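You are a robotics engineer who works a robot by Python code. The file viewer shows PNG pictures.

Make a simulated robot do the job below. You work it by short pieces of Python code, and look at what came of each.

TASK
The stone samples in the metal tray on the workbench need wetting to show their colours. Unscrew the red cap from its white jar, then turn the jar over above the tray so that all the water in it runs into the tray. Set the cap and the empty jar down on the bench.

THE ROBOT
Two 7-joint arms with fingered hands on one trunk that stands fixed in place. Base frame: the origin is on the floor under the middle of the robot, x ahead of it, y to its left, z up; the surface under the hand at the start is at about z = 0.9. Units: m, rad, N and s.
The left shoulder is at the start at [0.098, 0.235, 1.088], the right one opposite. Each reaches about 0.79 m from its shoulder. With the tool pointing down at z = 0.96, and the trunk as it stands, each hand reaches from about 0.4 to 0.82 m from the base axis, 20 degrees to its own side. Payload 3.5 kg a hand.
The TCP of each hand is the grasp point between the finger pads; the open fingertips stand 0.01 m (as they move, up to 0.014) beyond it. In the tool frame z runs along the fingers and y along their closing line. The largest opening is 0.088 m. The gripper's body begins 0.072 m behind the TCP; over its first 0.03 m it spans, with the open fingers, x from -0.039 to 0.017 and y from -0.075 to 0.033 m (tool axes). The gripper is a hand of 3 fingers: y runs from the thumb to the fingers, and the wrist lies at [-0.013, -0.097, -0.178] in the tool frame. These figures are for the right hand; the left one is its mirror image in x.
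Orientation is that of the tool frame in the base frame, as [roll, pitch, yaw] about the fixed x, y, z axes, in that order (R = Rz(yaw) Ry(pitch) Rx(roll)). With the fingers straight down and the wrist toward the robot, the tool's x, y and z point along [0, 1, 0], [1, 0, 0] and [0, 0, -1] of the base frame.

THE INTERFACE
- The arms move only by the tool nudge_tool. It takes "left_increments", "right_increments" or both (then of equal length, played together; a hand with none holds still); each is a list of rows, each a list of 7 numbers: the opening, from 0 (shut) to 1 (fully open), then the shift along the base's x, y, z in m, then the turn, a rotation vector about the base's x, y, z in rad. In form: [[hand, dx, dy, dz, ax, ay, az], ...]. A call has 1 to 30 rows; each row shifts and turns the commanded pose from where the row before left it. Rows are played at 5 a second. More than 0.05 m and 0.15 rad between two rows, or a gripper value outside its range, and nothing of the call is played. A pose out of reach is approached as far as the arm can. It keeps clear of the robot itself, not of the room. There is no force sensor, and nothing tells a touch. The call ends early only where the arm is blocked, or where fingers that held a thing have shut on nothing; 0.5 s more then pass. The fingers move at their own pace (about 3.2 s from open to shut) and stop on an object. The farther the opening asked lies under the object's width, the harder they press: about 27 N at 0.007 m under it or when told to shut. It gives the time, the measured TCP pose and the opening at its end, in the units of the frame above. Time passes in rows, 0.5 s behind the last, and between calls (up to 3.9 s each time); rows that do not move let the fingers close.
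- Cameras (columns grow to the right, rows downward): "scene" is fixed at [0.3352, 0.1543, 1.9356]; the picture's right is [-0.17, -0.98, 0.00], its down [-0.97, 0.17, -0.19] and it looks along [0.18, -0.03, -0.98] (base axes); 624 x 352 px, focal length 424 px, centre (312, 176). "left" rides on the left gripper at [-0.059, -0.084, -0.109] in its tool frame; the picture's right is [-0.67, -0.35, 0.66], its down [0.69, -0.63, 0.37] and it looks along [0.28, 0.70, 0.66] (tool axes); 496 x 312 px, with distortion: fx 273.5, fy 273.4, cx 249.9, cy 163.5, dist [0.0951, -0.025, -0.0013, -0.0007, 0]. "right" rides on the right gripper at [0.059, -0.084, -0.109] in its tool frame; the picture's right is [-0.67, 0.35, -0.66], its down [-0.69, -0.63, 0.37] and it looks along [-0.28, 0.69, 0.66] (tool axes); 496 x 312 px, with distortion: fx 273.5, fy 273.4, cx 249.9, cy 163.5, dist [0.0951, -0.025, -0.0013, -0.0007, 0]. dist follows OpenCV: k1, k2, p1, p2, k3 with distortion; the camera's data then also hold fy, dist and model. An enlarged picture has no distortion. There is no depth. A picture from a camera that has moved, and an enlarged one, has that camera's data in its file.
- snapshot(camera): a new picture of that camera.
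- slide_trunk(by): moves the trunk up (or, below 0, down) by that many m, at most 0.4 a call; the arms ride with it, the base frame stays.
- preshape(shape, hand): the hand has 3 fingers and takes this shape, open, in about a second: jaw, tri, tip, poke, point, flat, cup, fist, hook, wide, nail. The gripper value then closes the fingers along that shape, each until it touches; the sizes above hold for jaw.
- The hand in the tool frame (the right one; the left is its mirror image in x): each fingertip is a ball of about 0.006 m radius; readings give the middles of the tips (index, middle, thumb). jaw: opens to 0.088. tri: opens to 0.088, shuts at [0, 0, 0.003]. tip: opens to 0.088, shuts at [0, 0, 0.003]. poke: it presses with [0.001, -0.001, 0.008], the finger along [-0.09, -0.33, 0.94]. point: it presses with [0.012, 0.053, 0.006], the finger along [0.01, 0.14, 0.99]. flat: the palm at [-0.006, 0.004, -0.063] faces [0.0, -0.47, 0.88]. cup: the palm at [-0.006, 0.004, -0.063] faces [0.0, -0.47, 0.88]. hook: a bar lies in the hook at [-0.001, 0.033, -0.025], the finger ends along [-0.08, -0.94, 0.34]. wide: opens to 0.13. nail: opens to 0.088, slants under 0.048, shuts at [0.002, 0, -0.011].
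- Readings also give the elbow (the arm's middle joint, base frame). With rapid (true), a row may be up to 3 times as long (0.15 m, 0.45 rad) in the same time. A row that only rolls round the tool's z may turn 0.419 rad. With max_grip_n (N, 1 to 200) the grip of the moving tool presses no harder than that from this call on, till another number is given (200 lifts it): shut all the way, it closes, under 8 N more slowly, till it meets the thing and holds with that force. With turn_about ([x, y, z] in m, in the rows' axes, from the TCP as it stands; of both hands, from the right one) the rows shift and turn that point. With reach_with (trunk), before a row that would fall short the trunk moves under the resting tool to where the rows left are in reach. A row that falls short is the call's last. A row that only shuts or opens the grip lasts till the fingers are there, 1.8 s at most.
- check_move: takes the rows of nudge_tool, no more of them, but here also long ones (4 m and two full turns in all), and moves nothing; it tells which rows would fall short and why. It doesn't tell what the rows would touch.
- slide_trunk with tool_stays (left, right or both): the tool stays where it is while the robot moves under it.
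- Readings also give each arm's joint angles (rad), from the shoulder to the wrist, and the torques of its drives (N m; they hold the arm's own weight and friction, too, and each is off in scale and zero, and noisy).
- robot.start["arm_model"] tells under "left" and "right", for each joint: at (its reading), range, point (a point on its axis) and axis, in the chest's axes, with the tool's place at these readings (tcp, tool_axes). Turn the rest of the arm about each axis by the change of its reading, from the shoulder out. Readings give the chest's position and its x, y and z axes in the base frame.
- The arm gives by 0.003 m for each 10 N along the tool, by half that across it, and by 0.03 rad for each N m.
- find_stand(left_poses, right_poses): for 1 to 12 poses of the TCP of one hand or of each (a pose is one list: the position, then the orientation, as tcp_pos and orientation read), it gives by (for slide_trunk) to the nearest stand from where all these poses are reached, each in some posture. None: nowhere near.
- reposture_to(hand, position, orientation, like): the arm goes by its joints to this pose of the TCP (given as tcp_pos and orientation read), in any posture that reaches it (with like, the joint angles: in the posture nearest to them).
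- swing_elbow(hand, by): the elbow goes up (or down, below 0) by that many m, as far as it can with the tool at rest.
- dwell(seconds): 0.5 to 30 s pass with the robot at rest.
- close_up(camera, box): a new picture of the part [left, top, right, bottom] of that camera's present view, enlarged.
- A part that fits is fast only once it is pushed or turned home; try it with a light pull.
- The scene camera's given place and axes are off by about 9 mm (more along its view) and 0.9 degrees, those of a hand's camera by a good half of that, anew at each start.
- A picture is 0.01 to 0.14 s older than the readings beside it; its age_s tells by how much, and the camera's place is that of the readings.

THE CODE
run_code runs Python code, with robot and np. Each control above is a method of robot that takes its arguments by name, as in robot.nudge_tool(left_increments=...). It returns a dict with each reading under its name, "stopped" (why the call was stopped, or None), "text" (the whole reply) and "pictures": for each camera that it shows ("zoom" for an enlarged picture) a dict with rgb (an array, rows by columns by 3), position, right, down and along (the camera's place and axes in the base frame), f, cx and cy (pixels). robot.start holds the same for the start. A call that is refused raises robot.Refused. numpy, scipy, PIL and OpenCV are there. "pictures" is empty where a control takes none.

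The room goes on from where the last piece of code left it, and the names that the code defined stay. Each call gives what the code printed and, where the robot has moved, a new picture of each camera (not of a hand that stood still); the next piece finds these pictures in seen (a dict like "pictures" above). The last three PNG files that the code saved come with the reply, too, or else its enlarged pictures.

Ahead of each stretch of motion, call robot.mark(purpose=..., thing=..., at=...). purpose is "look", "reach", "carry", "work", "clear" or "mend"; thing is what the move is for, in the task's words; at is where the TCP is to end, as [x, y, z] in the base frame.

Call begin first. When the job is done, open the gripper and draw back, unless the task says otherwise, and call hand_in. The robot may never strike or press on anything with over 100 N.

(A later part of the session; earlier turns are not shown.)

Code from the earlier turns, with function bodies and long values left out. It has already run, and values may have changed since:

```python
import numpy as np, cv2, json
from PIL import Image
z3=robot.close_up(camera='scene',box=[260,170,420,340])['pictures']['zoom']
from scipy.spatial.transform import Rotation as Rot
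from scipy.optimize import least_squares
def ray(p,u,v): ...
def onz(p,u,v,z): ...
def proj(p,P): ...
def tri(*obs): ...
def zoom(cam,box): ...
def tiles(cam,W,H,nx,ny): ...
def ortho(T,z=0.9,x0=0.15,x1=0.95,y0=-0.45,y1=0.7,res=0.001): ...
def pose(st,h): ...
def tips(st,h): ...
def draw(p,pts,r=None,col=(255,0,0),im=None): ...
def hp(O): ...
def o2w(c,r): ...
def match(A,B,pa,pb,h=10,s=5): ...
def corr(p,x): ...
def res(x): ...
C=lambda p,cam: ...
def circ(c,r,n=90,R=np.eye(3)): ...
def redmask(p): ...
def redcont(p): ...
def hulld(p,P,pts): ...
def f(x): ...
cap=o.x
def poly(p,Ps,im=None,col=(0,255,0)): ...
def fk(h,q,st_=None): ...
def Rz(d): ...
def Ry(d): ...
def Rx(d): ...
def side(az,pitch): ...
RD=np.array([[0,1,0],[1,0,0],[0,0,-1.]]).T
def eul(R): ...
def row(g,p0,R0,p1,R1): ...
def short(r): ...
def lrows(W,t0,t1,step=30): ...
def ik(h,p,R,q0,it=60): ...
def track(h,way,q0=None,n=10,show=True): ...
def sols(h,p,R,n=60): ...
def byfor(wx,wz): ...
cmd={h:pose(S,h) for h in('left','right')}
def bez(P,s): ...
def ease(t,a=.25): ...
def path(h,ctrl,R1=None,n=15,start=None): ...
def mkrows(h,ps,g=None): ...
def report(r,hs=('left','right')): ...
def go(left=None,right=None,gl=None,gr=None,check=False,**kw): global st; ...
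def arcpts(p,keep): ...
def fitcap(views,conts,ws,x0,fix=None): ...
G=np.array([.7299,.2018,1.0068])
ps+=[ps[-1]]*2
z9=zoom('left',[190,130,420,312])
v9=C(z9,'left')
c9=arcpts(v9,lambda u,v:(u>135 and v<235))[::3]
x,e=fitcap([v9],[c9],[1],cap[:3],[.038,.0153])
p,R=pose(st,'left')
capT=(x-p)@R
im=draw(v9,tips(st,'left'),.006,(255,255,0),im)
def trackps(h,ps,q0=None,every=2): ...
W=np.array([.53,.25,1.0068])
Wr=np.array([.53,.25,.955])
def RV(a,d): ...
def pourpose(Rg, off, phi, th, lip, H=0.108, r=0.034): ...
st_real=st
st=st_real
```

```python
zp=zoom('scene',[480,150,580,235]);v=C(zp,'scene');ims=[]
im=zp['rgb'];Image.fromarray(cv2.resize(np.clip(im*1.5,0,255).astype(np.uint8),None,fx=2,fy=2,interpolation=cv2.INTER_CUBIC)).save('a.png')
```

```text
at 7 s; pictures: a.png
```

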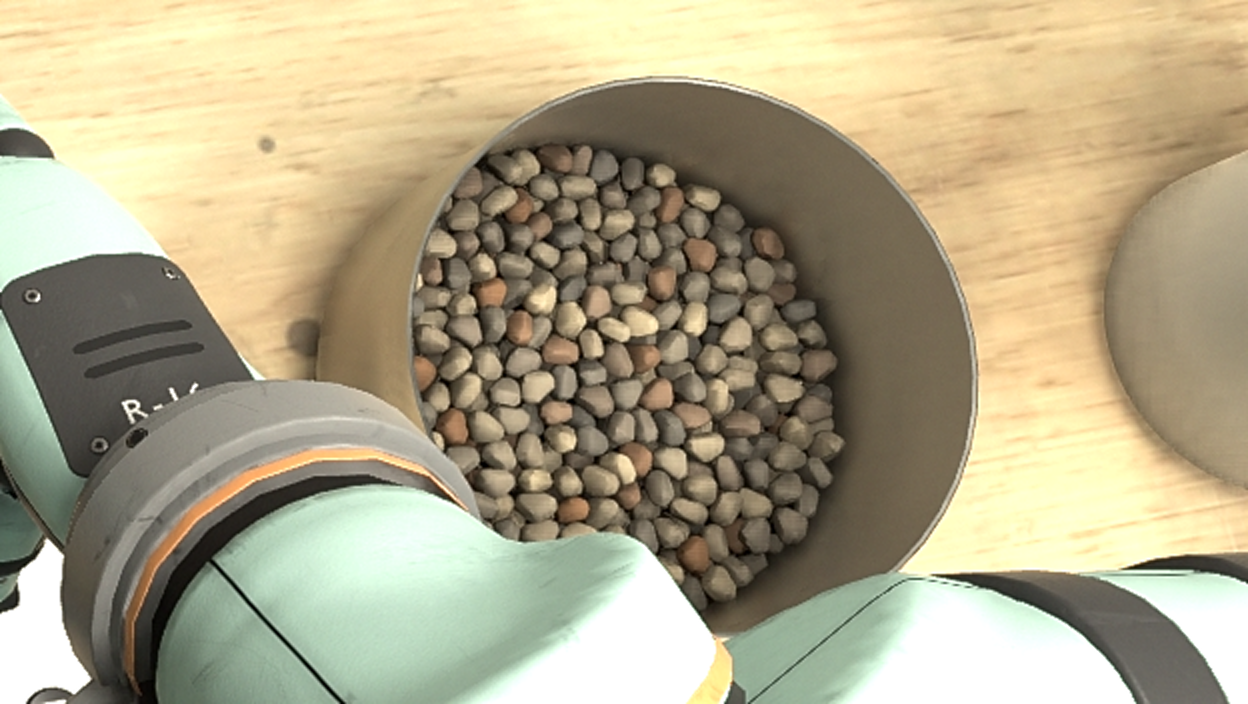

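```python
W=np.array([.53,.245,1.0068])
n=24;p0=cmd['left'][0]
ctrl=[p0,p0+[0,0,.06],[.68,.195,1.05],[.56,.22,1.055],W+[0,0,.022]]
ps=[(bez(ctrl,ease(k/n)),Rz(15-110*ease((k-5)/(n-5),.2))@RD) for k in range(1,n+1)]
print(np.array([np.r_[p,np.degrees(eul(R)[2])-90] for p,R in ps]).round(3)[::2])
go(left=ps,check=True)
robot.mark(purpose='carry',thing='white jar with red cap',at=list(map(float,W)))
r=go(left=ps)
```

```text
[[  0.73    0.202   1.008  15.   ]
 [  0.729   0.202   1.016  15.   ]
 [  0.726   0.201   1.029  15.   ]
 [  0.715   0.201   1.041  11.191]
 [  0.696   0.202   1.048  -0.197]
 [  0.671   0.205   1.051 -14.671]
 [  0.641   0.209   1.051 -29.145]
 [  0.609   0.216   1.049 -43.618]
 [  0.577   0.224   1.045 -58.092]
 [  0.55    0.234   1.039 -72.566]
 [  0.536   0.241   1.033 -86.43 ]
 [  0.531   0.245   1.029 -94.048]]
every row is in reach {'left_increments': (np.float64(0.017), np.float64(0.126))}
stopped None t 13.0 chest [0.0407, 0.0002, 1.0848]
left [0.5286 0.242  1.0312] [-3.141, -0.003, -0.087] w 0.0658 err [-0.0014 -0.003   0.0024] [ 0.    -0.003  0.   ] 
  q [1.281, 1.026, -0.349, 1.457, 2.723, -2.306, -0.031] elbow [0.3243, 0.4349, 1.0541] 
  tau [12.29, 6.88, 4.88, 1.33, 0.36, 0.38, 0.06] 
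  tips [[-0.0039, 0.04, 0.0036], [0.0112, 0.041, 0.0032], [-0.0008, -0.0407, 0.0021]]
at 13 s; pictures: scene, left
```

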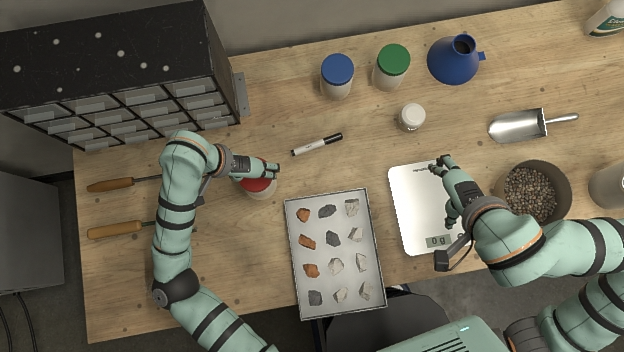

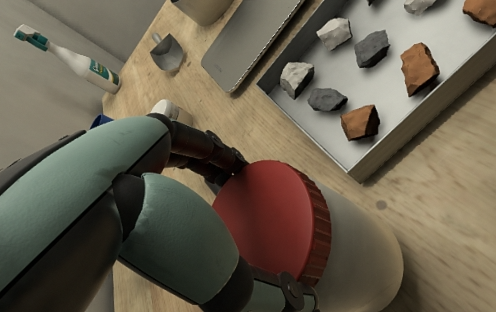

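```python
def capintool(save='a.png',keep=lambda u,v:(u>140 and v<235 and (v<150 or u>270))):
    z=zoom('left',[190,130,420,312]);v=C(z,'left');p,R=pose(st,'left')
    c=arcpts(v,keep)[::3]
    x,e=fitcap([v],[c],[1],p+[0,0,.005],[.038,.0153]);print('cap top',x,e,'in tool',((x-p)@R).round(4))
    im=poly(v,[circ(x,.038),circ(x-[0,0,.0153],.038),circ(x-[0,0,.108],.0375)]);im=draw(v,tips(st,'left'),.006,(255,255,0),im)
    Image.fromarray(cv2.resize(im,None,fx=2,fy=2)).save(save);return x
x=capintool()
zs=zoom('scene',[215,135,315,215]);v=C(zs,'scene')
Image.fromarray(draw(v,tips(st,'left'),.006,(255,255,0),poly(v,[circ(x,.038),circ(x-[0,0,.108],.0375)]))).save('b.png')
Lc=C(seen['left'],'left')
print(tri((C(z3,'scene'),196,61),(Lc,347,172)),tri((C(z3,'scene'),365.5,37),(Lc,256,82)),onz(Lc,361,184,.9007))
zt=zoom('left',[150,0,400,200]);Image.fromarray(zt['rgb']).save('c.png')
```

```text
cap top [0.5322 0.2416 1.036 ] 2.53 in tool [ 0.0036  0.0001 -0.0048]
(array([0.4813, 0.1938, 0.9291]), [0.001, 0.001]) (array([ 0.4734, -0.0042,  0.9305]), [0.0015, 0.0015]) [0.48059621 0.19547266 0.9007    ]
at 13 s; pictures: a.png, b.png, c.png
```

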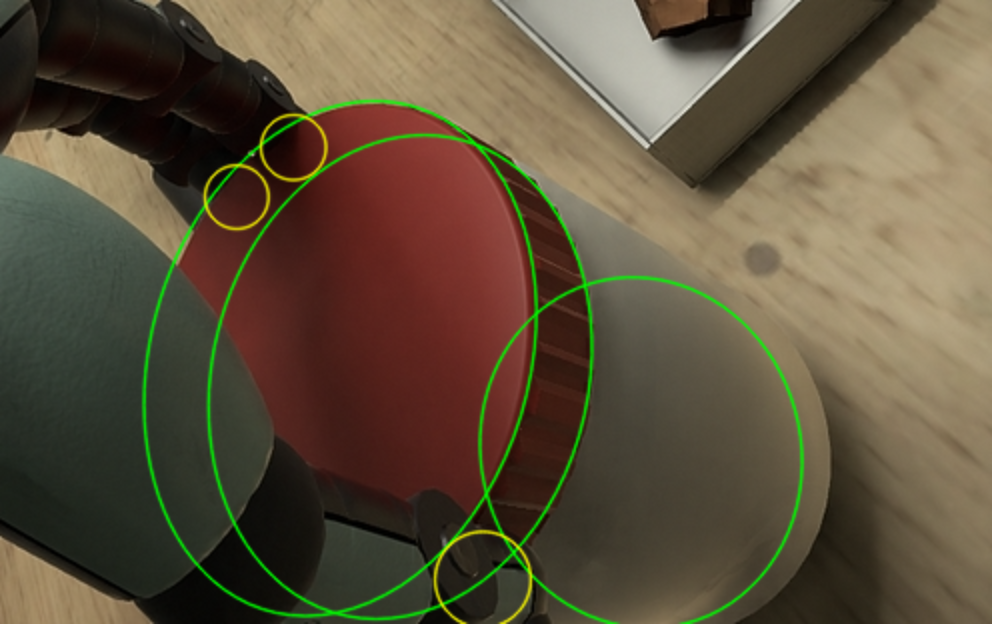

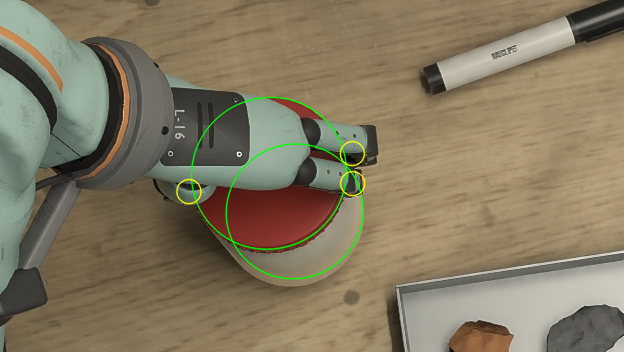

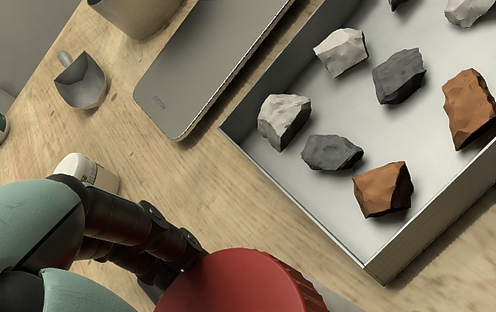

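```python
robot.mark(purpose='reach',thing='white jar',at=[.53,.248,.955])
r=robot.slide_trunk(by=.11,tool_stays='both');st=r;report(r);print(r['chest axes'])
```

```text
stopped None t 15.3 chest [-0.0003, 0.0003, 1.1975]
left [0.5289 0.243  1.0303] [3.142, 0.002, -0.092] w 0.0659 err [-0.0011 -0.002   0.0015] [ 0.001  0.002 -0.005] 
  q [0.995, 0.775, -0.288, 1.299, 2.396, -2.26, -0.3] elbow [0.2873, 0.399, 1.0974] 
  tau [13.49, 7.76, 4.58, 3.02, 0.5, 0.38, 0.1] 
  tips [[-0.005, 0.0395, 0.0032], [0.0089, 0.041, 0.0028], [-0.0005, -0.0407, 0.002]]
right [ 0.3981 -0.0783  1.2382] [-3.139, 0.002, 1.571] w 0.0878 err [-0.0009  0.     -0.0002] [-0.     0.002 -0.   ] 
  q [2.276, 1.105, -1.428, 2.114, 2.197, -1.766, 2.056] elbow [0.2442, -0.3752, 1.4129] 
  tau [9.7, 2.05, 4.0, -3.24, -0.33, -0.06, 0.08] 
  tips [[0.0051, 0.0493, 0.0013], [-0.0092, 0.0503, 0.0027], [0.0003, -0.0492, 0.001]]
[[0.9958, -0.0001, -0.092], [0.0, 1.0, -0.0006], [0.092, 0.0006, 0.9958]]
at 15 s; pictures: scene
```

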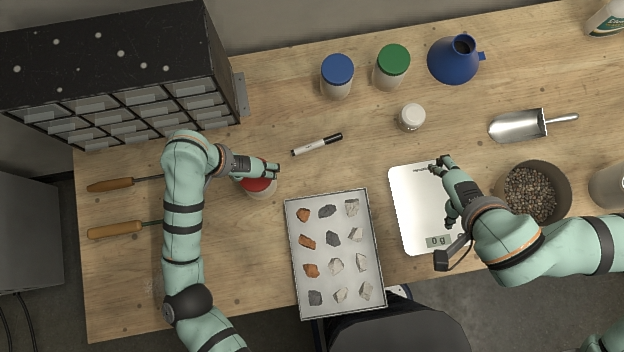

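```python
x=capintool()
pl_=path('left',[W],n=4)
turn=[(W,Rz(t)@RD) for t in range(-85,116,10)]
go(left=pl_+turn,check=True);trackps('left',pl_+turn,every=3)
Wr=np.array([.53,.243,.955])
for az in(80,88):
    Rg=side(az,23)
    psr=path('right',[[.47,.04,1.22],Wr-.19*Rg[:,2]+[0,0,.04],Wr-.075*Rg[:,2]],Rg,n=18)
    p2=path('right',[Wr+.003*Rg[:,2]],n=6,start=psr[-1])
    go(right=psr+p2,left=pl_+[pl_[-1]]*20,check=True);trackps('right',psr+p2,every=3)
```

```text
cap top [0.5334 0.2388 1.033 ] 3.75 in tool [ 0.0049  0.0038 -0.0027]
left hand would fall short: row 25 (row 25: joint 3, 7 at its end (1 is at the shoulder); short by 0.002 m and 0.105 rad; another posture of the arm reaches the last pose; with reach_with the robot looks for a place from which the rows are in reach) {'left_increments': (np.float64(0.007), np.float64(0.175))}
0 [0.53  0.245 1.025] [ 0.99  0.76 -0.28  1.26  2.38 -2.26 -0.33] 0.0 elbow [0.29 0.4  1.1 ] wrist [0.55 0.34 1.2 ]
3 [0.53  0.245 1.007] [ 0.96  0.74 -0.26  1.26  2.33 -2.25 -0.37] 0.0 elbow [0.29 0.39 1.09] wrist [0.55 0.34 1.18]
6 [0.53  0.245 1.007] [ 0.8   0.77 -0.18  1.54  1.97 -1.92 -0.01] 0.0 elbow [0.25 0.41 1.06] wrist [0.5  0.34 1.18]
9 [0.53  0.245 1.007] [ 0.71  0.81 -0.2   1.78  1.6  -1.77  0.52] 0.0 elbow [0.23 0.43 1.05] wrist [0.46 0.31 1.18]
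12 [0.53  0.245 1.007] [ 0.73  0.82 -0.31  1.91  1.34 -1.91  1.2 ] 0.0001 elbow [0.24 0.43 1.05] wrist [0.43 0.27 1.18]
15 [0.53  0.245 1.007] [ 0.83  0.76 -0.45  1.91  1.36 -2.34  1.97] 0.0 elbow [0.26 0.4  1.06] wrist [0.44 0.22 1.18]
18 [0.53  0.245 1.007] [ 0.9   0.67 -0.49  1.78  1.53 -2.74  2.62] 0.0244 elbow [0.28 0.38 1.06] wrist [0.46 0.19 1.18]
21 [0.53  0.245 1.007] [ 0.8   0.27 -0.16  1.61  0.86 -2.74  2.6 ] 0.0748 elbow [0.27 0.28 1.  ] wrist [0.49 0.18 1.15]
24 [0.53  0.245 1.007] [ 1.55  0.03  1.17  0.43 -0.33 -2.74  2.87] 0.0633 elbow [0.35 0.18 1.17] wrist [0.64 0.18 1.18]
every row is in reach {'left_increments': (np.float64(0.007), np.float64(0.0)), 'right_increments': (np.float64(0.03), np.float64(0.088))}
0 [ 0.401 -0.075  1.238] [ 2.26  1.09 -1.43  2.09  2.18 -1.76  2.05] 0.0001 elbow [ 0.25 -0.37  1.41] wrist [ 0.3  -0.09  1.42]
3 [ 0.425 -0.036  1.225] [ 2.18  1.01 -1.4   2.03  2.03 -1.63  2.11] 0.0 elbow [ 0.27 -0.36  1.39] wrist [ 0.33 -0.07  1.4 ]
6 [0.46  0.021 1.178] [ 1.99  0.9  -1.39  2.    1.67 -1.39  2.28] 0.0 elbow [ 0.31 -0.34  1.35] wrist [ 0.35 -0.06  1.33]
9 [0.486 0.069 1.113] [ 1.75  0.77 -1.39  1.97  1.19 -1.2   2.52] 0.0 elbow [ 0.34 -0.32  1.28] wrist [ 0.37 -0.04  1.24]
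12 [0.505 0.119 1.043] [ 1.46  0.58 -1.37  1.84  0.67 -1.06  2.74] 0.0 elbow [ 0.35 -0.3   1.17] wrist [ 0.39 -0.02  1.14]
15 [0.516 0.165 0.993] [ 1.25  0.39 -1.33  1.62  0.26 -0.91  2.88] 0.0 elbow [ 0.34 -0.26  1.09] wrist [0.39 0.02 1.06]
18 [0.519 0.18  0.982] [ 1.21  0.32 -1.32  1.54  0.17 -0.87  2.91] 0.0001 elbow [ 0.33 -0.25  1.08] wrist [0.39 0.03 1.04]
21 [0.527 0.226 0.962] [ 1.23  0.15 -1.33  1.3   0.1  -0.79  2.92] 0.0 elbow [ 0.32 -0.19  1.07] wrist [0.4  0.08 1.02]
23 [0.53  0.246 0.954] [ 1.24  0.07 -1.34  1.18  0.07 -0.74  2.93] 0.0001 elbow [ 0.32 -0.17  1.07] wrist [0.41 0.1  1.01]
every row is in reach {'left_increments': (np.float64(0.007), np.float64(0.0)), 'right_increments': (np.float64(0.03), np.float64(0.087))}
0 [ 0.401 -0.075  1.238] [ 2.26  1.09 -1.43  2.09  2.18 -1.76  2.05] 0.0001 elbow [ 0.25 -0.37  1.41] wrist [ 0.3  -0.09  1.42]
3 [ 0.426 -0.036  1.225] [ 2.17  1.01 -1.39  2.02  2.03 -1.62  2.08] 0.0 elbow [ 0.27 -0.36  1.39] wrist [ 0.33 -0.07  1.4 ]
6 [0.466 0.02  1.178] [ 1.95  0.9  -1.36  1.97  1.69 -1.35  2.17] 0.0 elbow [ 0.31 -0.34  1.34] wrist [ 0.37 -0.06  1.34]
9 [0.498 0.068 1.113] [ 1.7   0.78 -1.34  1.9   1.24 -1.1   2.31] 0.0 elbow [ 0.34 -0.33  1.26] wrist [ 0.4  -0.05  1.24]
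12 [0.519 0.118 1.043] [ 1.4   0.6  -1.3   1.75  0.75 -0.86  2.44] 0.0 elbow [ 0.35 -0.31  1.16] wrist [ 0.42 -0.03  1.14]
15 [0.527 0.164 0.993] [ 1.18  0.39 -1.21  1.53  0.36 -0.65  2.5 ] 0.0 elbow [ 0.33 -0.27  1.08] wrist [0.42 0.   1.06]
18 [0.528 0.179 0.982] [ 1.14  0.32 -1.19  1.46  0.28 -0.6   2.51] 0.0001 elbow [ 0.32 -0.25  1.06] wrist [0.42 0.01 1.04]
21 [0.529 0.226 0.962] [ 1.15  0.15 -1.19  1.25  0.19 -0.55  2.51] 0.0 elbow [ 0.31 -0.2   1.05] wrist [0.43 0.06 1.02]
23 [0.53  0.246 0.954] [ 1.15  0.07 -1.18  1.14  0.15 -0.51  2.51] 0.0001 elbow [ 0.31 -0.18  1.05] wrist [0.43 0.08 1.01]
at 15 s; pictures: scene, a.png
```

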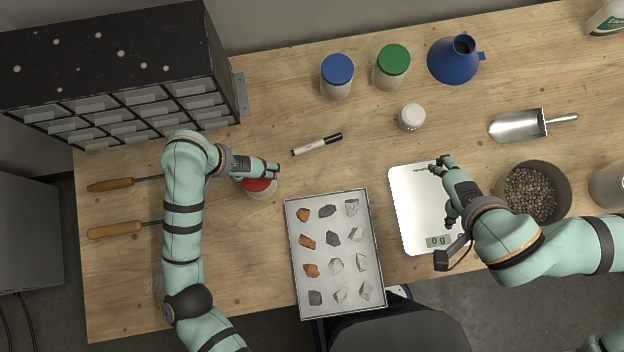

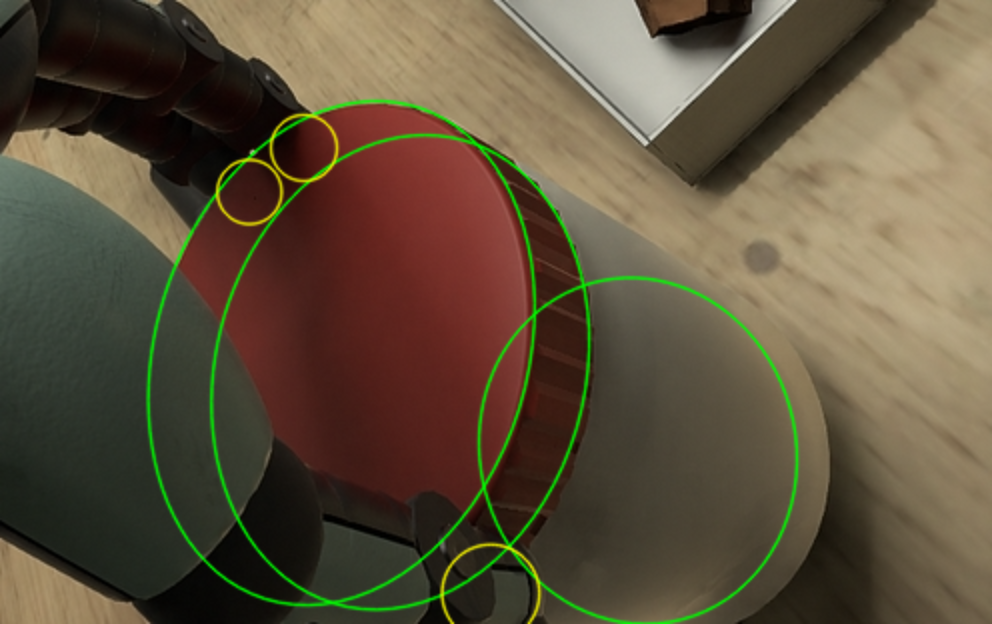

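```python
az=85;Rg=side(az,23)
psr=path('right',[[.47,.04,1.22],Wr-.19*Rg[:,2]+[0,0,.04],Wr-.075*Rg[:,2]],Rg,n=18)
pl_=path('left',[W+[0,0,.002]],n=5);pl_+=path('left',[W+[-.003,0,0]],n=3,start=pl_[-1]);pl_+=[pl_[-1]]*10
robot.mark(purpose='reach',thing='white jar',at=[.53,.246,.955])
r=go(left=pl_,right=psr)
```

```text
stopped None t 20.0 chest [-0.0007, 0.0016, 1.2001]
left [0.5247 0.2434 1.0079] [3.142, 0.0, -0.092] w 0.0674 err [-0.0023 -0.0016  0.0011] [ 0.    -0.    -0.005] 
  q [0.937, 0.75, -0.271, 1.316, 2.339, -2.231, -0.344] elbow [0.2807, 0.3979, 1.0892] 
  tau [12.71, 7.28, 4.24, 2.71, 0.4, 0.3, 0.05] 
  tips [[-0.005, 0.0395, 0.0032], [0.0089, 0.041, 0.0028], [0.0006, -0.0401, 0.0023]]
right [0.5209 0.1729 0.986 ] [-3.135, -1.172, 1.473] w 0.0879 err [-0.0031 -0.0013  0.0017] [ 0.003  0.002 -0.004] 
  q [1.093, 0.333, -1.169, 1.546, 0.239, -0.728, 2.587] elbow [0.3163, -0.2606, 1.0563] 
  tau [13.17, 1.12, 4.79, 3.05, -0.35, 0.31, 0.0] 
  tips [[0.0051, 0.0493, 0.0013], [-0.0092, 0.0503, 0.0027], [0.0003, -0.0492, 0.001]]
at 20 s; pictures: scene, right, left
```

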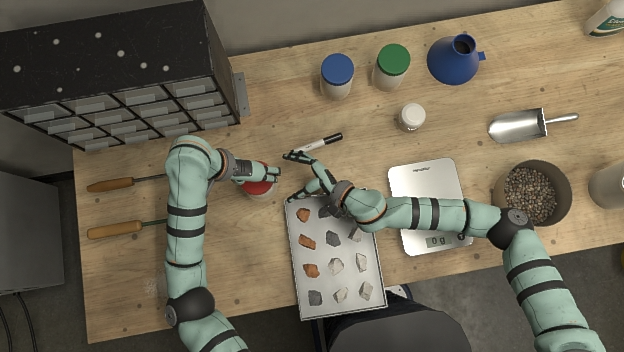

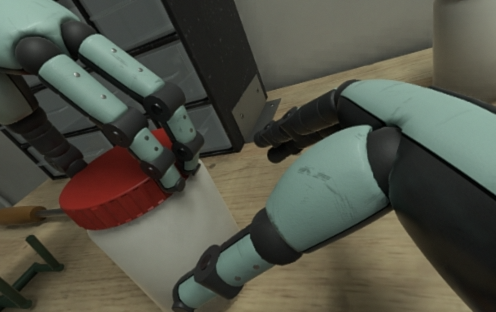

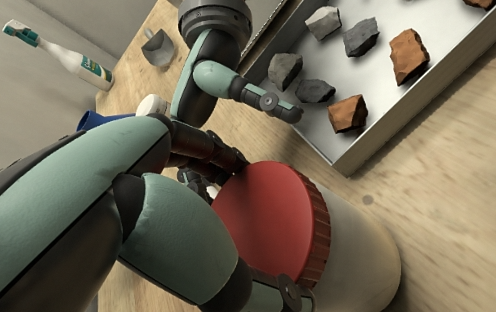

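```python
x=capintool('d.png')
zr=zoom('right',[30,90,290,312]);vr=C(zr,'right');zs=zoom('scene',[225,135,375,235]);vs=C(zs,'scene')
pL,RL=pose(st,'left');x=pL+RL@[.003,.001,-.0045];print(x)
Ps=[circ(x,.038),circ(x-[0,0,.0153],.038),circ(x-[0,0,.058],.0375),circ(x-[0,0,.108],.0375)]
both=np.r_[tips(st,'left'),tips(st,'right')]
Image.fromarray(cv2.resize(draw(vr,both,.006,(255,255,0),poly(vr,Ps)),None,fx=2,fy=2)).save('a.png')
Image.fromarray(cv2.resize(draw(vs,both,.006,(255,255,0),poly(vs,Ps)),None,fx=2,fy=2)).save('b.png')
vl=C(zoom('left',[130,0,430,312]),'left')
Image.fromarray(cv2.resize(draw(vl,both,.006,(255,255,0),poly(vl,Ps)),None,fx=2,fy=2)).save('c.png')
```

```text
cap top [0.5309 0.237  1.0088] 3.41 in tool [ 0.0068  0.0058 -0.0009]
[0.52759527 0.24212679 1.01239959]
at 20 s; pictures: a.png, b.png, c.png
```

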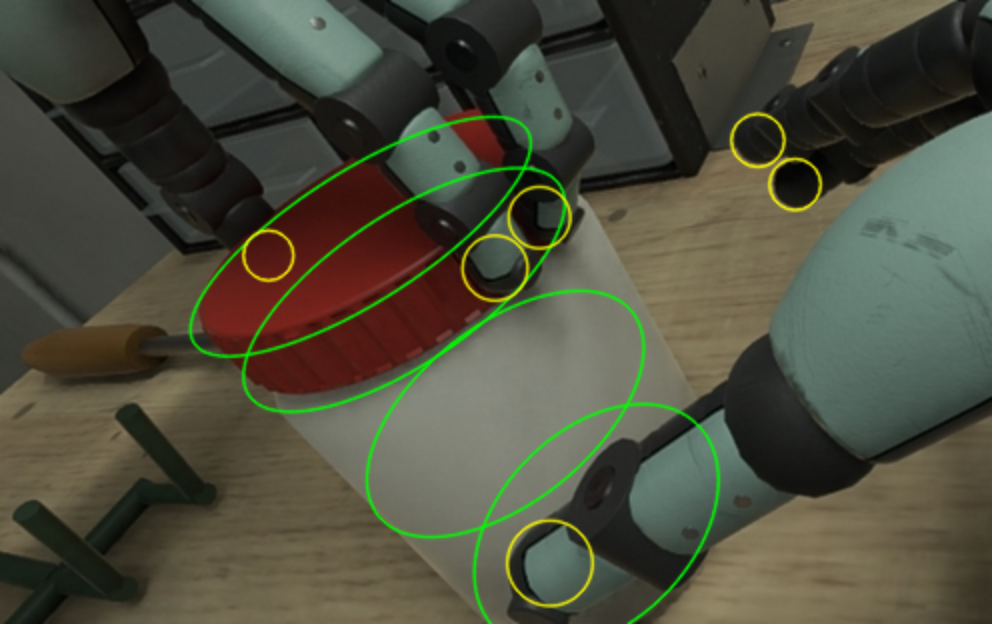

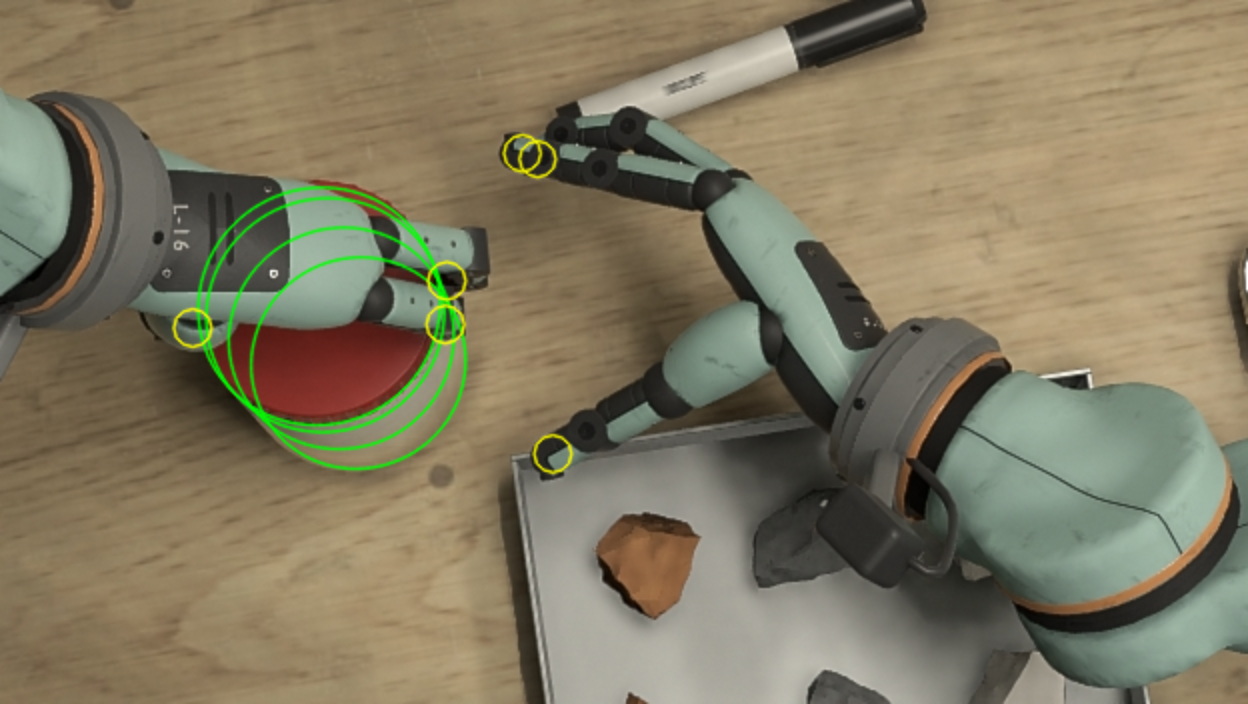

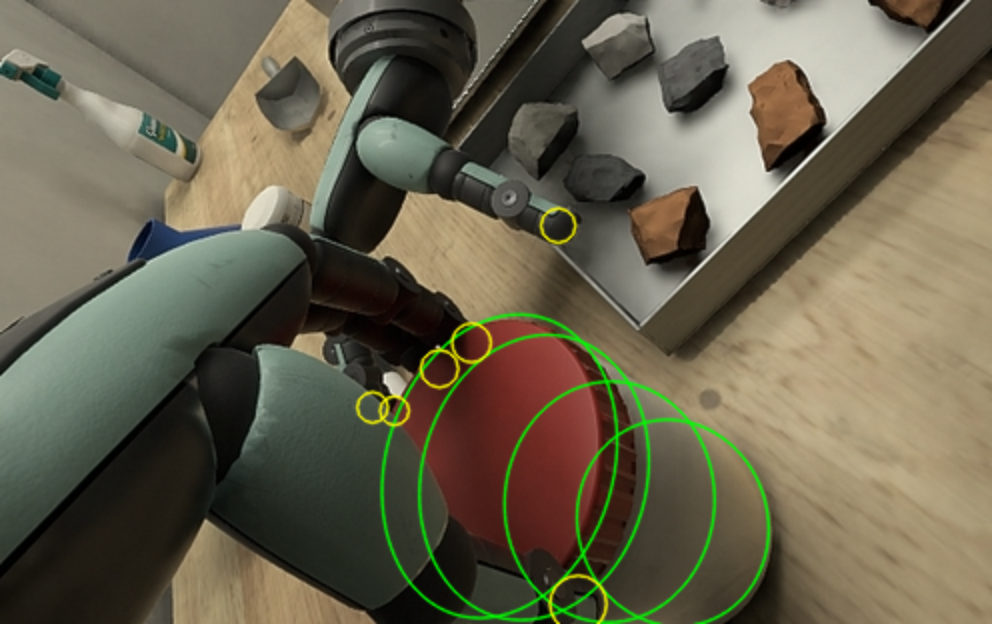

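```python
def axisR(a): return Rot.from_rotvec([a[0],a[1],0]).as_matrix()
def jarP(x,rb=.0375):
    R=axisR(x[3:5]);n=R[:,2];t=np.array(x[:3])
    capP=np.r_[circ(t,.0368,R=R),circ(t-.002*n,.0378,R=R),circ(t-.0153*n,.0378,R=R)]
    body=np.r_[circ(t-.022*n,rb,R=R),circ(t-.108*n,rb,R=R),circ(t-.112*n,rb-.003,R=R)]
    return capP,body
zs2=zoom('scene',[230,155,290,210]);vs2=C(zs2,'scene');zl2=zoom('left',[190,130,420,312]);vl2=C(zl2,'left')
for v,nm in((vs2,'a'),(vl2,'b'),(vr,'c')):
    im=v['rgb'].copy()
    Image.fromarray(cv2.resize(np.clip(im*1.3,0,255).astype(np.uint8),None,fx=2,fy=2,interpolation=cv2.INTER_CUBIC)).save(nm+'.png')
```

```text
at 20 s; pictures: a.png, b.png, c.png
```

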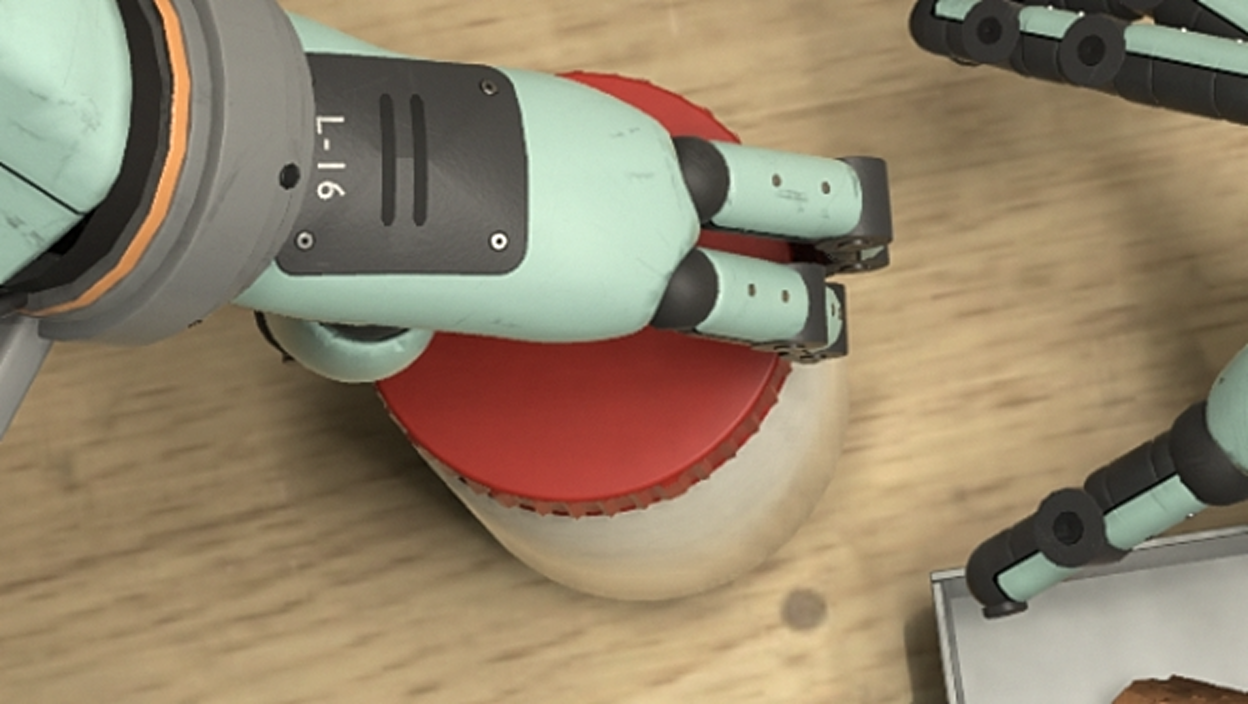

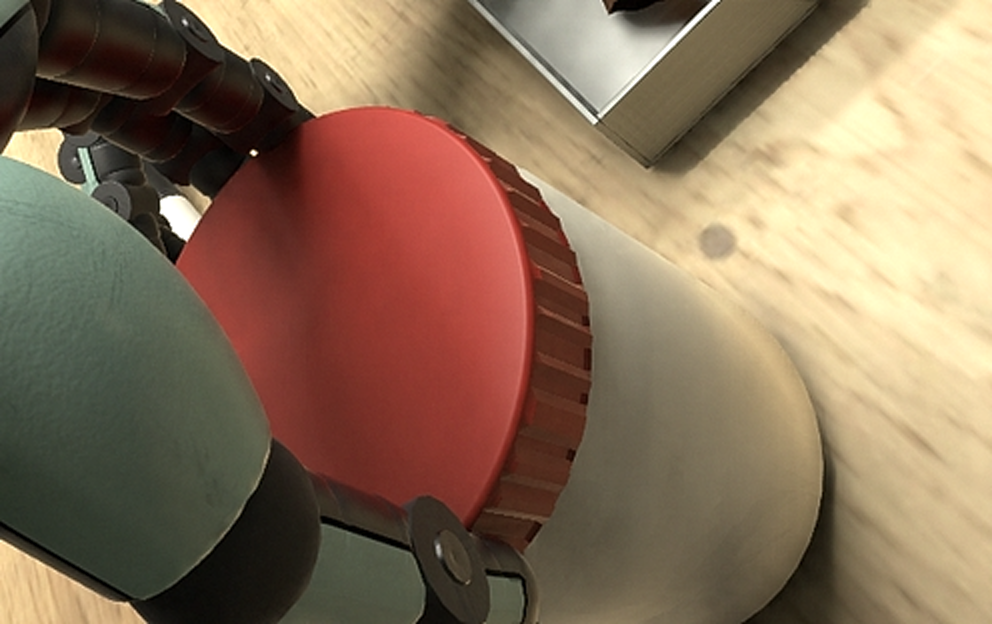

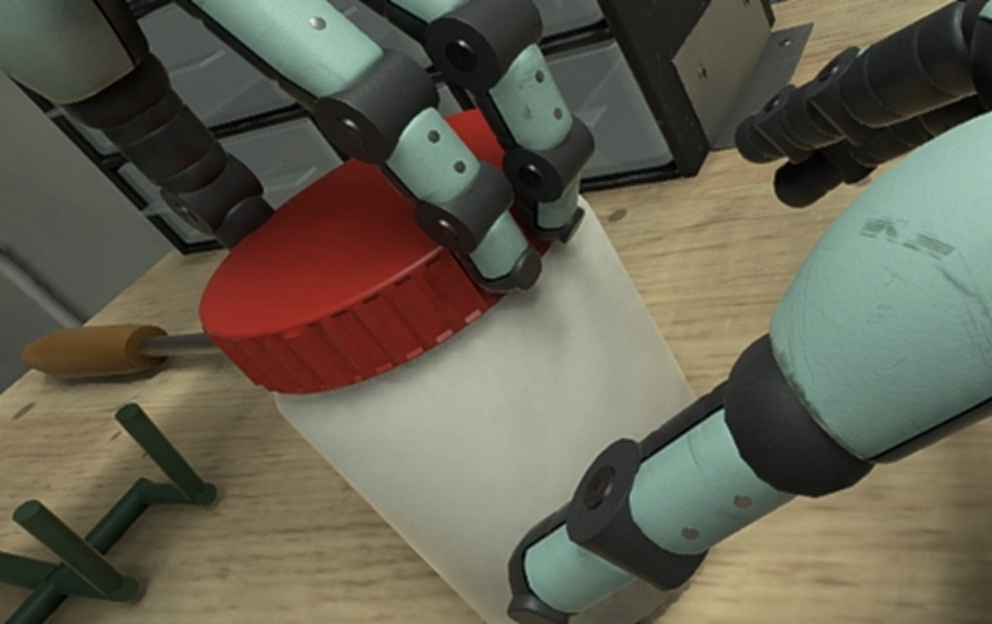

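```python
D=[(vs2,[(580,71),(642,80),(707,108),(740,140),(790,370),(757,432),(690,490),(600,516),(520,508),(378,388)],[(470,510),(520,562),(580,591),(640,602),(720,586),(790,537),(835,465),(848,400)]),
(vl2,[(180,258),(240,168),(310,120),(380,106),(470,140),(560,220),(592,350),(575,465),(535,540)],[(560,193),(660,258),(740,310),(800,375),(823,470),(800,562),(750,618)]),
(vr,[(201,310),(230,250),(330,170),(470,110),(252,383),(300,393),(400,366),(480,316)],[(282,412),(380,510),(480,615),(590,208),(640,300),(690,392)])]
def f(x):
    a,b=jarP(x,x[5]);r=[]
    for v,c,bb in D:
        sc_=np.linalg.norm(x[:3]-v['position'])/v['f']*1000
        r+=list(hulld(v,a,np.array(c)/2.)*sc_)+list(hulld(v,b,np.array(bb)/2.)*sc_)
    return np.array(r)
o=least_squares(f,[.53,.242,1.013,0,0,.0375],x_scale=[.001]*3+[.01,.01,.001]);jx=o.x;print(jx.round(4),o.fun.round(1))
n=axisR(jx[3:5])[:,2];print('mid',jx[:3]-.06*n,'base',jx[:3]-.112*n,'cap in tool',(jx[:3]-pL)@RL)
```

```text
[0.53   0.2418 1.0136 0.0121 0.0107 0.0391] [ 0.4  0.   0.2 -0.4 -0.3  0.1  0.6  0.6  0.8  1.2  0.4  0.7  0.6  0.9
  0.8  0.4  0.  -0.1  0.5  0.8  0.6  0.6  0.   0.2 -0.   0.6  0.7 -0.6
 -0.4 -0.3  0.3  0.3  0.2  0.1 -0.3  0.3  0.3  0.6  0.5 -0.4  0.5  0.5
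 -1.5 -1.5 -0.7  0.8  0.6  0.3]
mid [0.5293292  0.24250614 0.95361444] base [0.52877239 0.24313276 0.90162119] cap in tool [ 0.00539792  0.0011234  -0.0057071 ]
at 20 s; pictures: none, as the robot has not moved
```

```python
Rg=side(85,22);PG=np.array([.5325,.2478,.9497])
robot.mark(purpose='reach',thing='white jar',at=list(map(float,PG)))
ps=path('right',[[.5295,.215,.962],PG],Rg,n=7);ps+=[ps[-1]]*2
r=go(right=ps,gr=[1]*8+[0]);report(r,['left'])
```

```text
stopped None t 23.2 chest [-0.0013, 0.0008, 1.2004]
right [0.53   0.2454 0.9504] [-3.132, -1.19, 1.477] w 0.0747 err [-0.0025 -0.0024  0.0007] [0.003 0.003 0.002] 
  q [1.072, 0.04, -1.11, 1.164, 0.073, -0.567, 2.512] elbow [0.2946, -0.1759, 1.0346] 
  tau [13.08, -1.09, 3.34, 3.95, -0.17, 0.54, -0.02] 
  tips [[0.0052, 0.0414, 0.004], [-0.009, 0.0411, 0.0034], [0.0001, -0.0442, 0.0031]]
stopped None t 23.2 chest [-0.0013, 0.0008, 1.2004]
left [0.5247 0.2438 1.008 ] [-3.142, -0.001, -0.092] w 0.0675 err [-0.0023 -0.0012  0.0012] [-0.    -0.001 -0.005] 
  q [0.939, 0.752, -0.272, 1.316, 2.34, -2.231, -0.342] elbow [0.2807, 0.3979, 1.0892] 
  tau [13.06, 6.58, 4.14, 3.38, 0.67, 0.68, 0.1] 
  tips [[-0.0054, 0.0385, 0.0034], [0.0103, 0.0402, 0.0051], [-0.0007, -0.04, 0.0019]]
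at 23 s; pictures: scene, right
```

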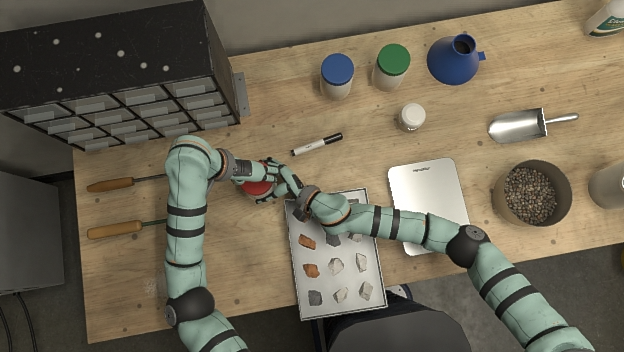

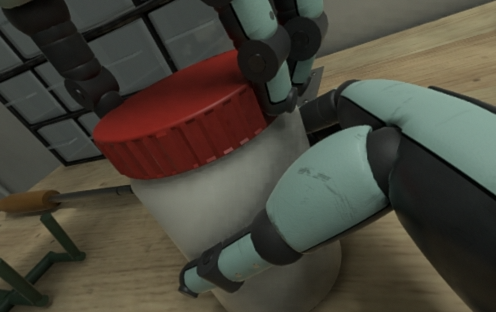

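```python
ref_r=zoom('right',[60,20,360,312]);ref_l=zoom('left',[190,130,420,312])
capT=np.array([.005,.001,0])
def turnpath(deg,n,rise,capT,a=.2):
    p0,R0_=cmd['left'];c=p0+R0_@capT;out=[]
    for k in range(1,n+1):
        s=ease(k/n,a);R=Rz(deg*s)@R0_;out.append((c-R@capT+[0,0,rise*s],R))
    return out
ps=turnpath(50,9,.0004,capT)
go(left=ps,check=True)
robot.mark(purpose='work',thing='red cap',at=list(map(float,ps[-1][0])))
r=go(left=ps);report(r,['right'])
a=zoom('right',[60,20,360,312]);b=zoom('left',[190,130,420,312])
Image.fromarray(np.vstack([np.hstack([ref_r['rgb'],a['rgb']]),np.hstack([ref_l['rgb'],b['rgb']])])).save('a.png')
```

```text
every row is in reach {'left_increments': (np.float64(0.001), np.float64(0.121))}
stopped None t 25.5 chest [-0.0014, 0.0009, 1.2004]
left [0.5257 0.24   1.0095] [-3.141, -0.005, 0.781] w 0.0669 err [-0.002  -0.0007  0.0023] [ 0.004 -0.003 -0.004] 
  q [0.728, 0.792, -0.187, 1.752, 1.719, -1.813, 0.361] elbow [0.2353, 0.4238, 1.0513] 
  tau [11.43, 6.32, 4.9, 3.69, 0.66, 0.77, 0.17] 
  tips [[-0.0032, 0.0391, 0.0044], [0.0111, 0.0398, 0.0028], [-0.0036, -0.0411, 0.003]]
stopped None t 25.5 chest [-0.0014, 0.0009, 1.2004]
right [0.53   0.2468 0.9514] [3.137, -1.193, 1.49] w 0.0747 err [-0.0025 -0.001   0.0017] [ 0.006 -0.002  0.002] 
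  q [1.072, 0.04, -1.108, 1.164, 0.068, -0.565, 2.513] elbow [0.2977, -0.1751, 1.0356] 
  tau [11.73, -1.27, 3.52, 3.33, -0.25, 0.19, 0.02] 
  tips [[0.0052, 0.0414, 0.004], [-0.0096, 0.0399, 0.0028], [-0.0005, -0.043, 0.0032]]
at 25 s; pictures: scene, left, a.png
```

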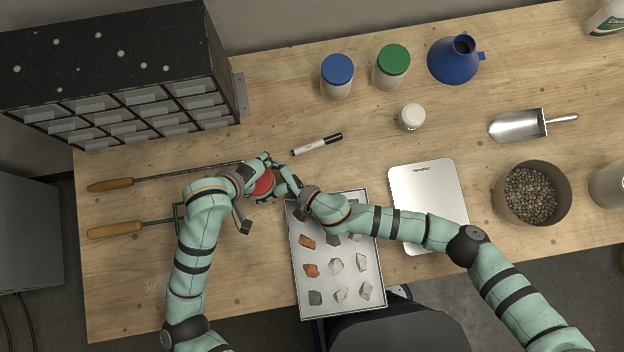

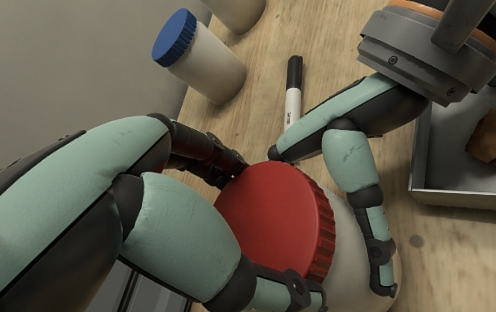

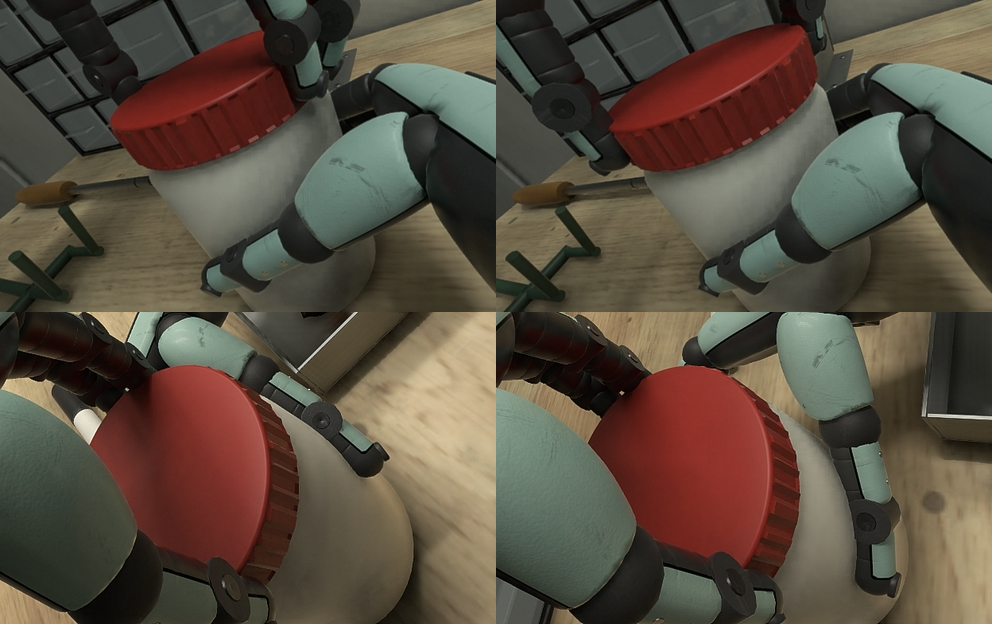

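```python
def enh(im,box=(130,80,380,312),k=12):
    g=cv2.cvtColor(np.ascontiguousarray(im),cv2.COLOR_RGB2GRAY).astype(np.float32)
    h=cv2.GaussianBlur(g,(0,0),1.3)-cv2.GaussianBlur(g,(0,0),5)
    return cv2.resize(np.clip(128+h*k*3,0,255).astype(np.uint8)[box[1]:box[3],box[0]:box[2]],None,fx=2.5,fy=2.5,interpolation=cv2.INTER_CUBIC)
Image.fromarray(np.hstack([enh(ref_r['rgb']),enh(a['rgb'])])).save('a.png');ref_r2=a
```

```text
at 25 s; pictures: a.png
```

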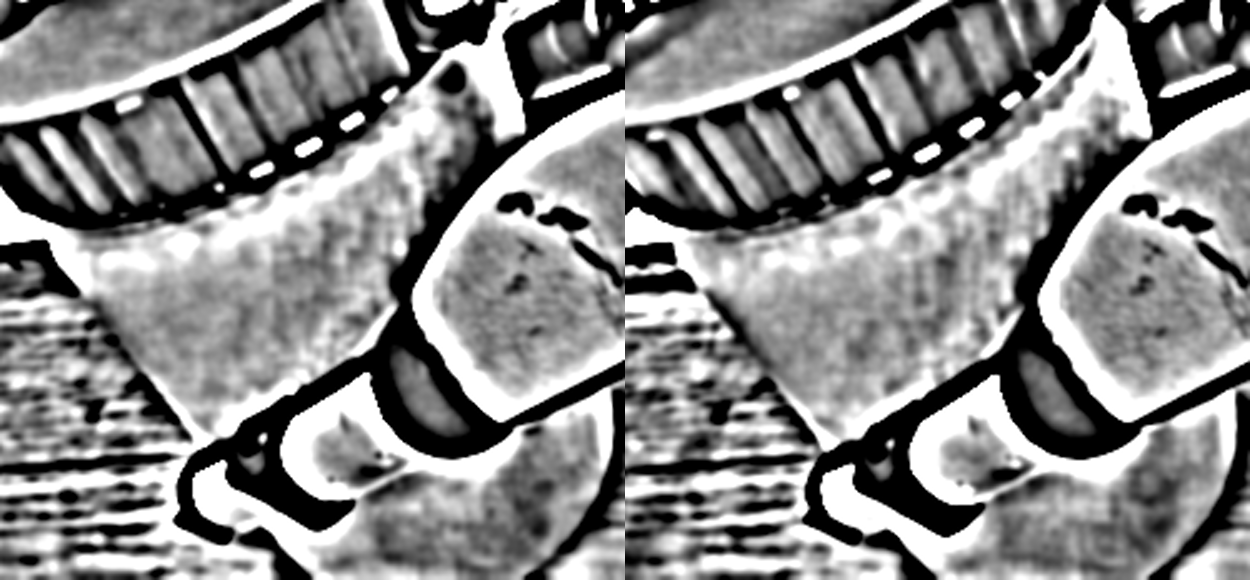

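```python
ps=turnpath(130,24,.0010,capT)
go(left=ps,check=True)
robot.mark(purpose='work',thing='red cap',at=list(map(float,ps[-1][0])))
r=go(left=ps);report(r,['right'])
a=zoom('right',[60,20,360,312]);b=zoom('left',[190,130,420,312])
Image.fromarray(np.vstack([np.hstack([ref_r['rgb'],a['rgb']]),np.hstack([ref_l['rgb'],b['rgb']])])).save('a.png')
Image.fromarray(np.hstack([enh(ref_r2['rgb']),enh(a['rgb'])])).save('b.png')
```

```text
every row is in reach {'left_increments': (np.float64(0.001), np.float64(0.118))}
stopped None t 30.6 chest [-0.0004, 0.0013, 1.1996]
left [0.5338 0.241  1.0109] [3.14, 0.003, 3.05] w 0.069 err [-0.003  -0.0011  0.0027] [ 0.001 -0.003 -0.004] 
  q [2.025, 0.77, -2.143, 1.538, 2.225, -1.756, 3.021] elbow [0.3247, 0.3083, 1.3379] 
  tau [14.96, 2.68, 5.16, -2.91, -0.04, 0.26, 0.15] 
  tips [[-0.0041, 0.0407, 0.0035], [0.0099, 0.0419, 0.0036], [-0.0008, -0.0396, 0.0031]]
stopped None t 30.6 chest [-0.0004, 0.0013, 1.1996]
right [0.5309 0.2458 0.9513] [-3.133, -1.191, 1.477] w 0.0759 err [-0.0016 -0.002   0.0016] [0.004 0.003 0.001] 
  q [1.075, 0.038, -1.112, 1.161, 0.077, -0.565, 2.513] elbow [0.2969, -0.1755, 1.0374] 
  tau [12.04, -2.83, 2.81, 4.21, -0.22, 0.64, -0.03] 
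  tips [[0.0053, 0.0433, 0.004], [-0.0101, 0.0393, 0.0035], [-0.0005, -0.043, 0.0032]]
at 31 s; pictures: scene, left, a.png, b.png
```

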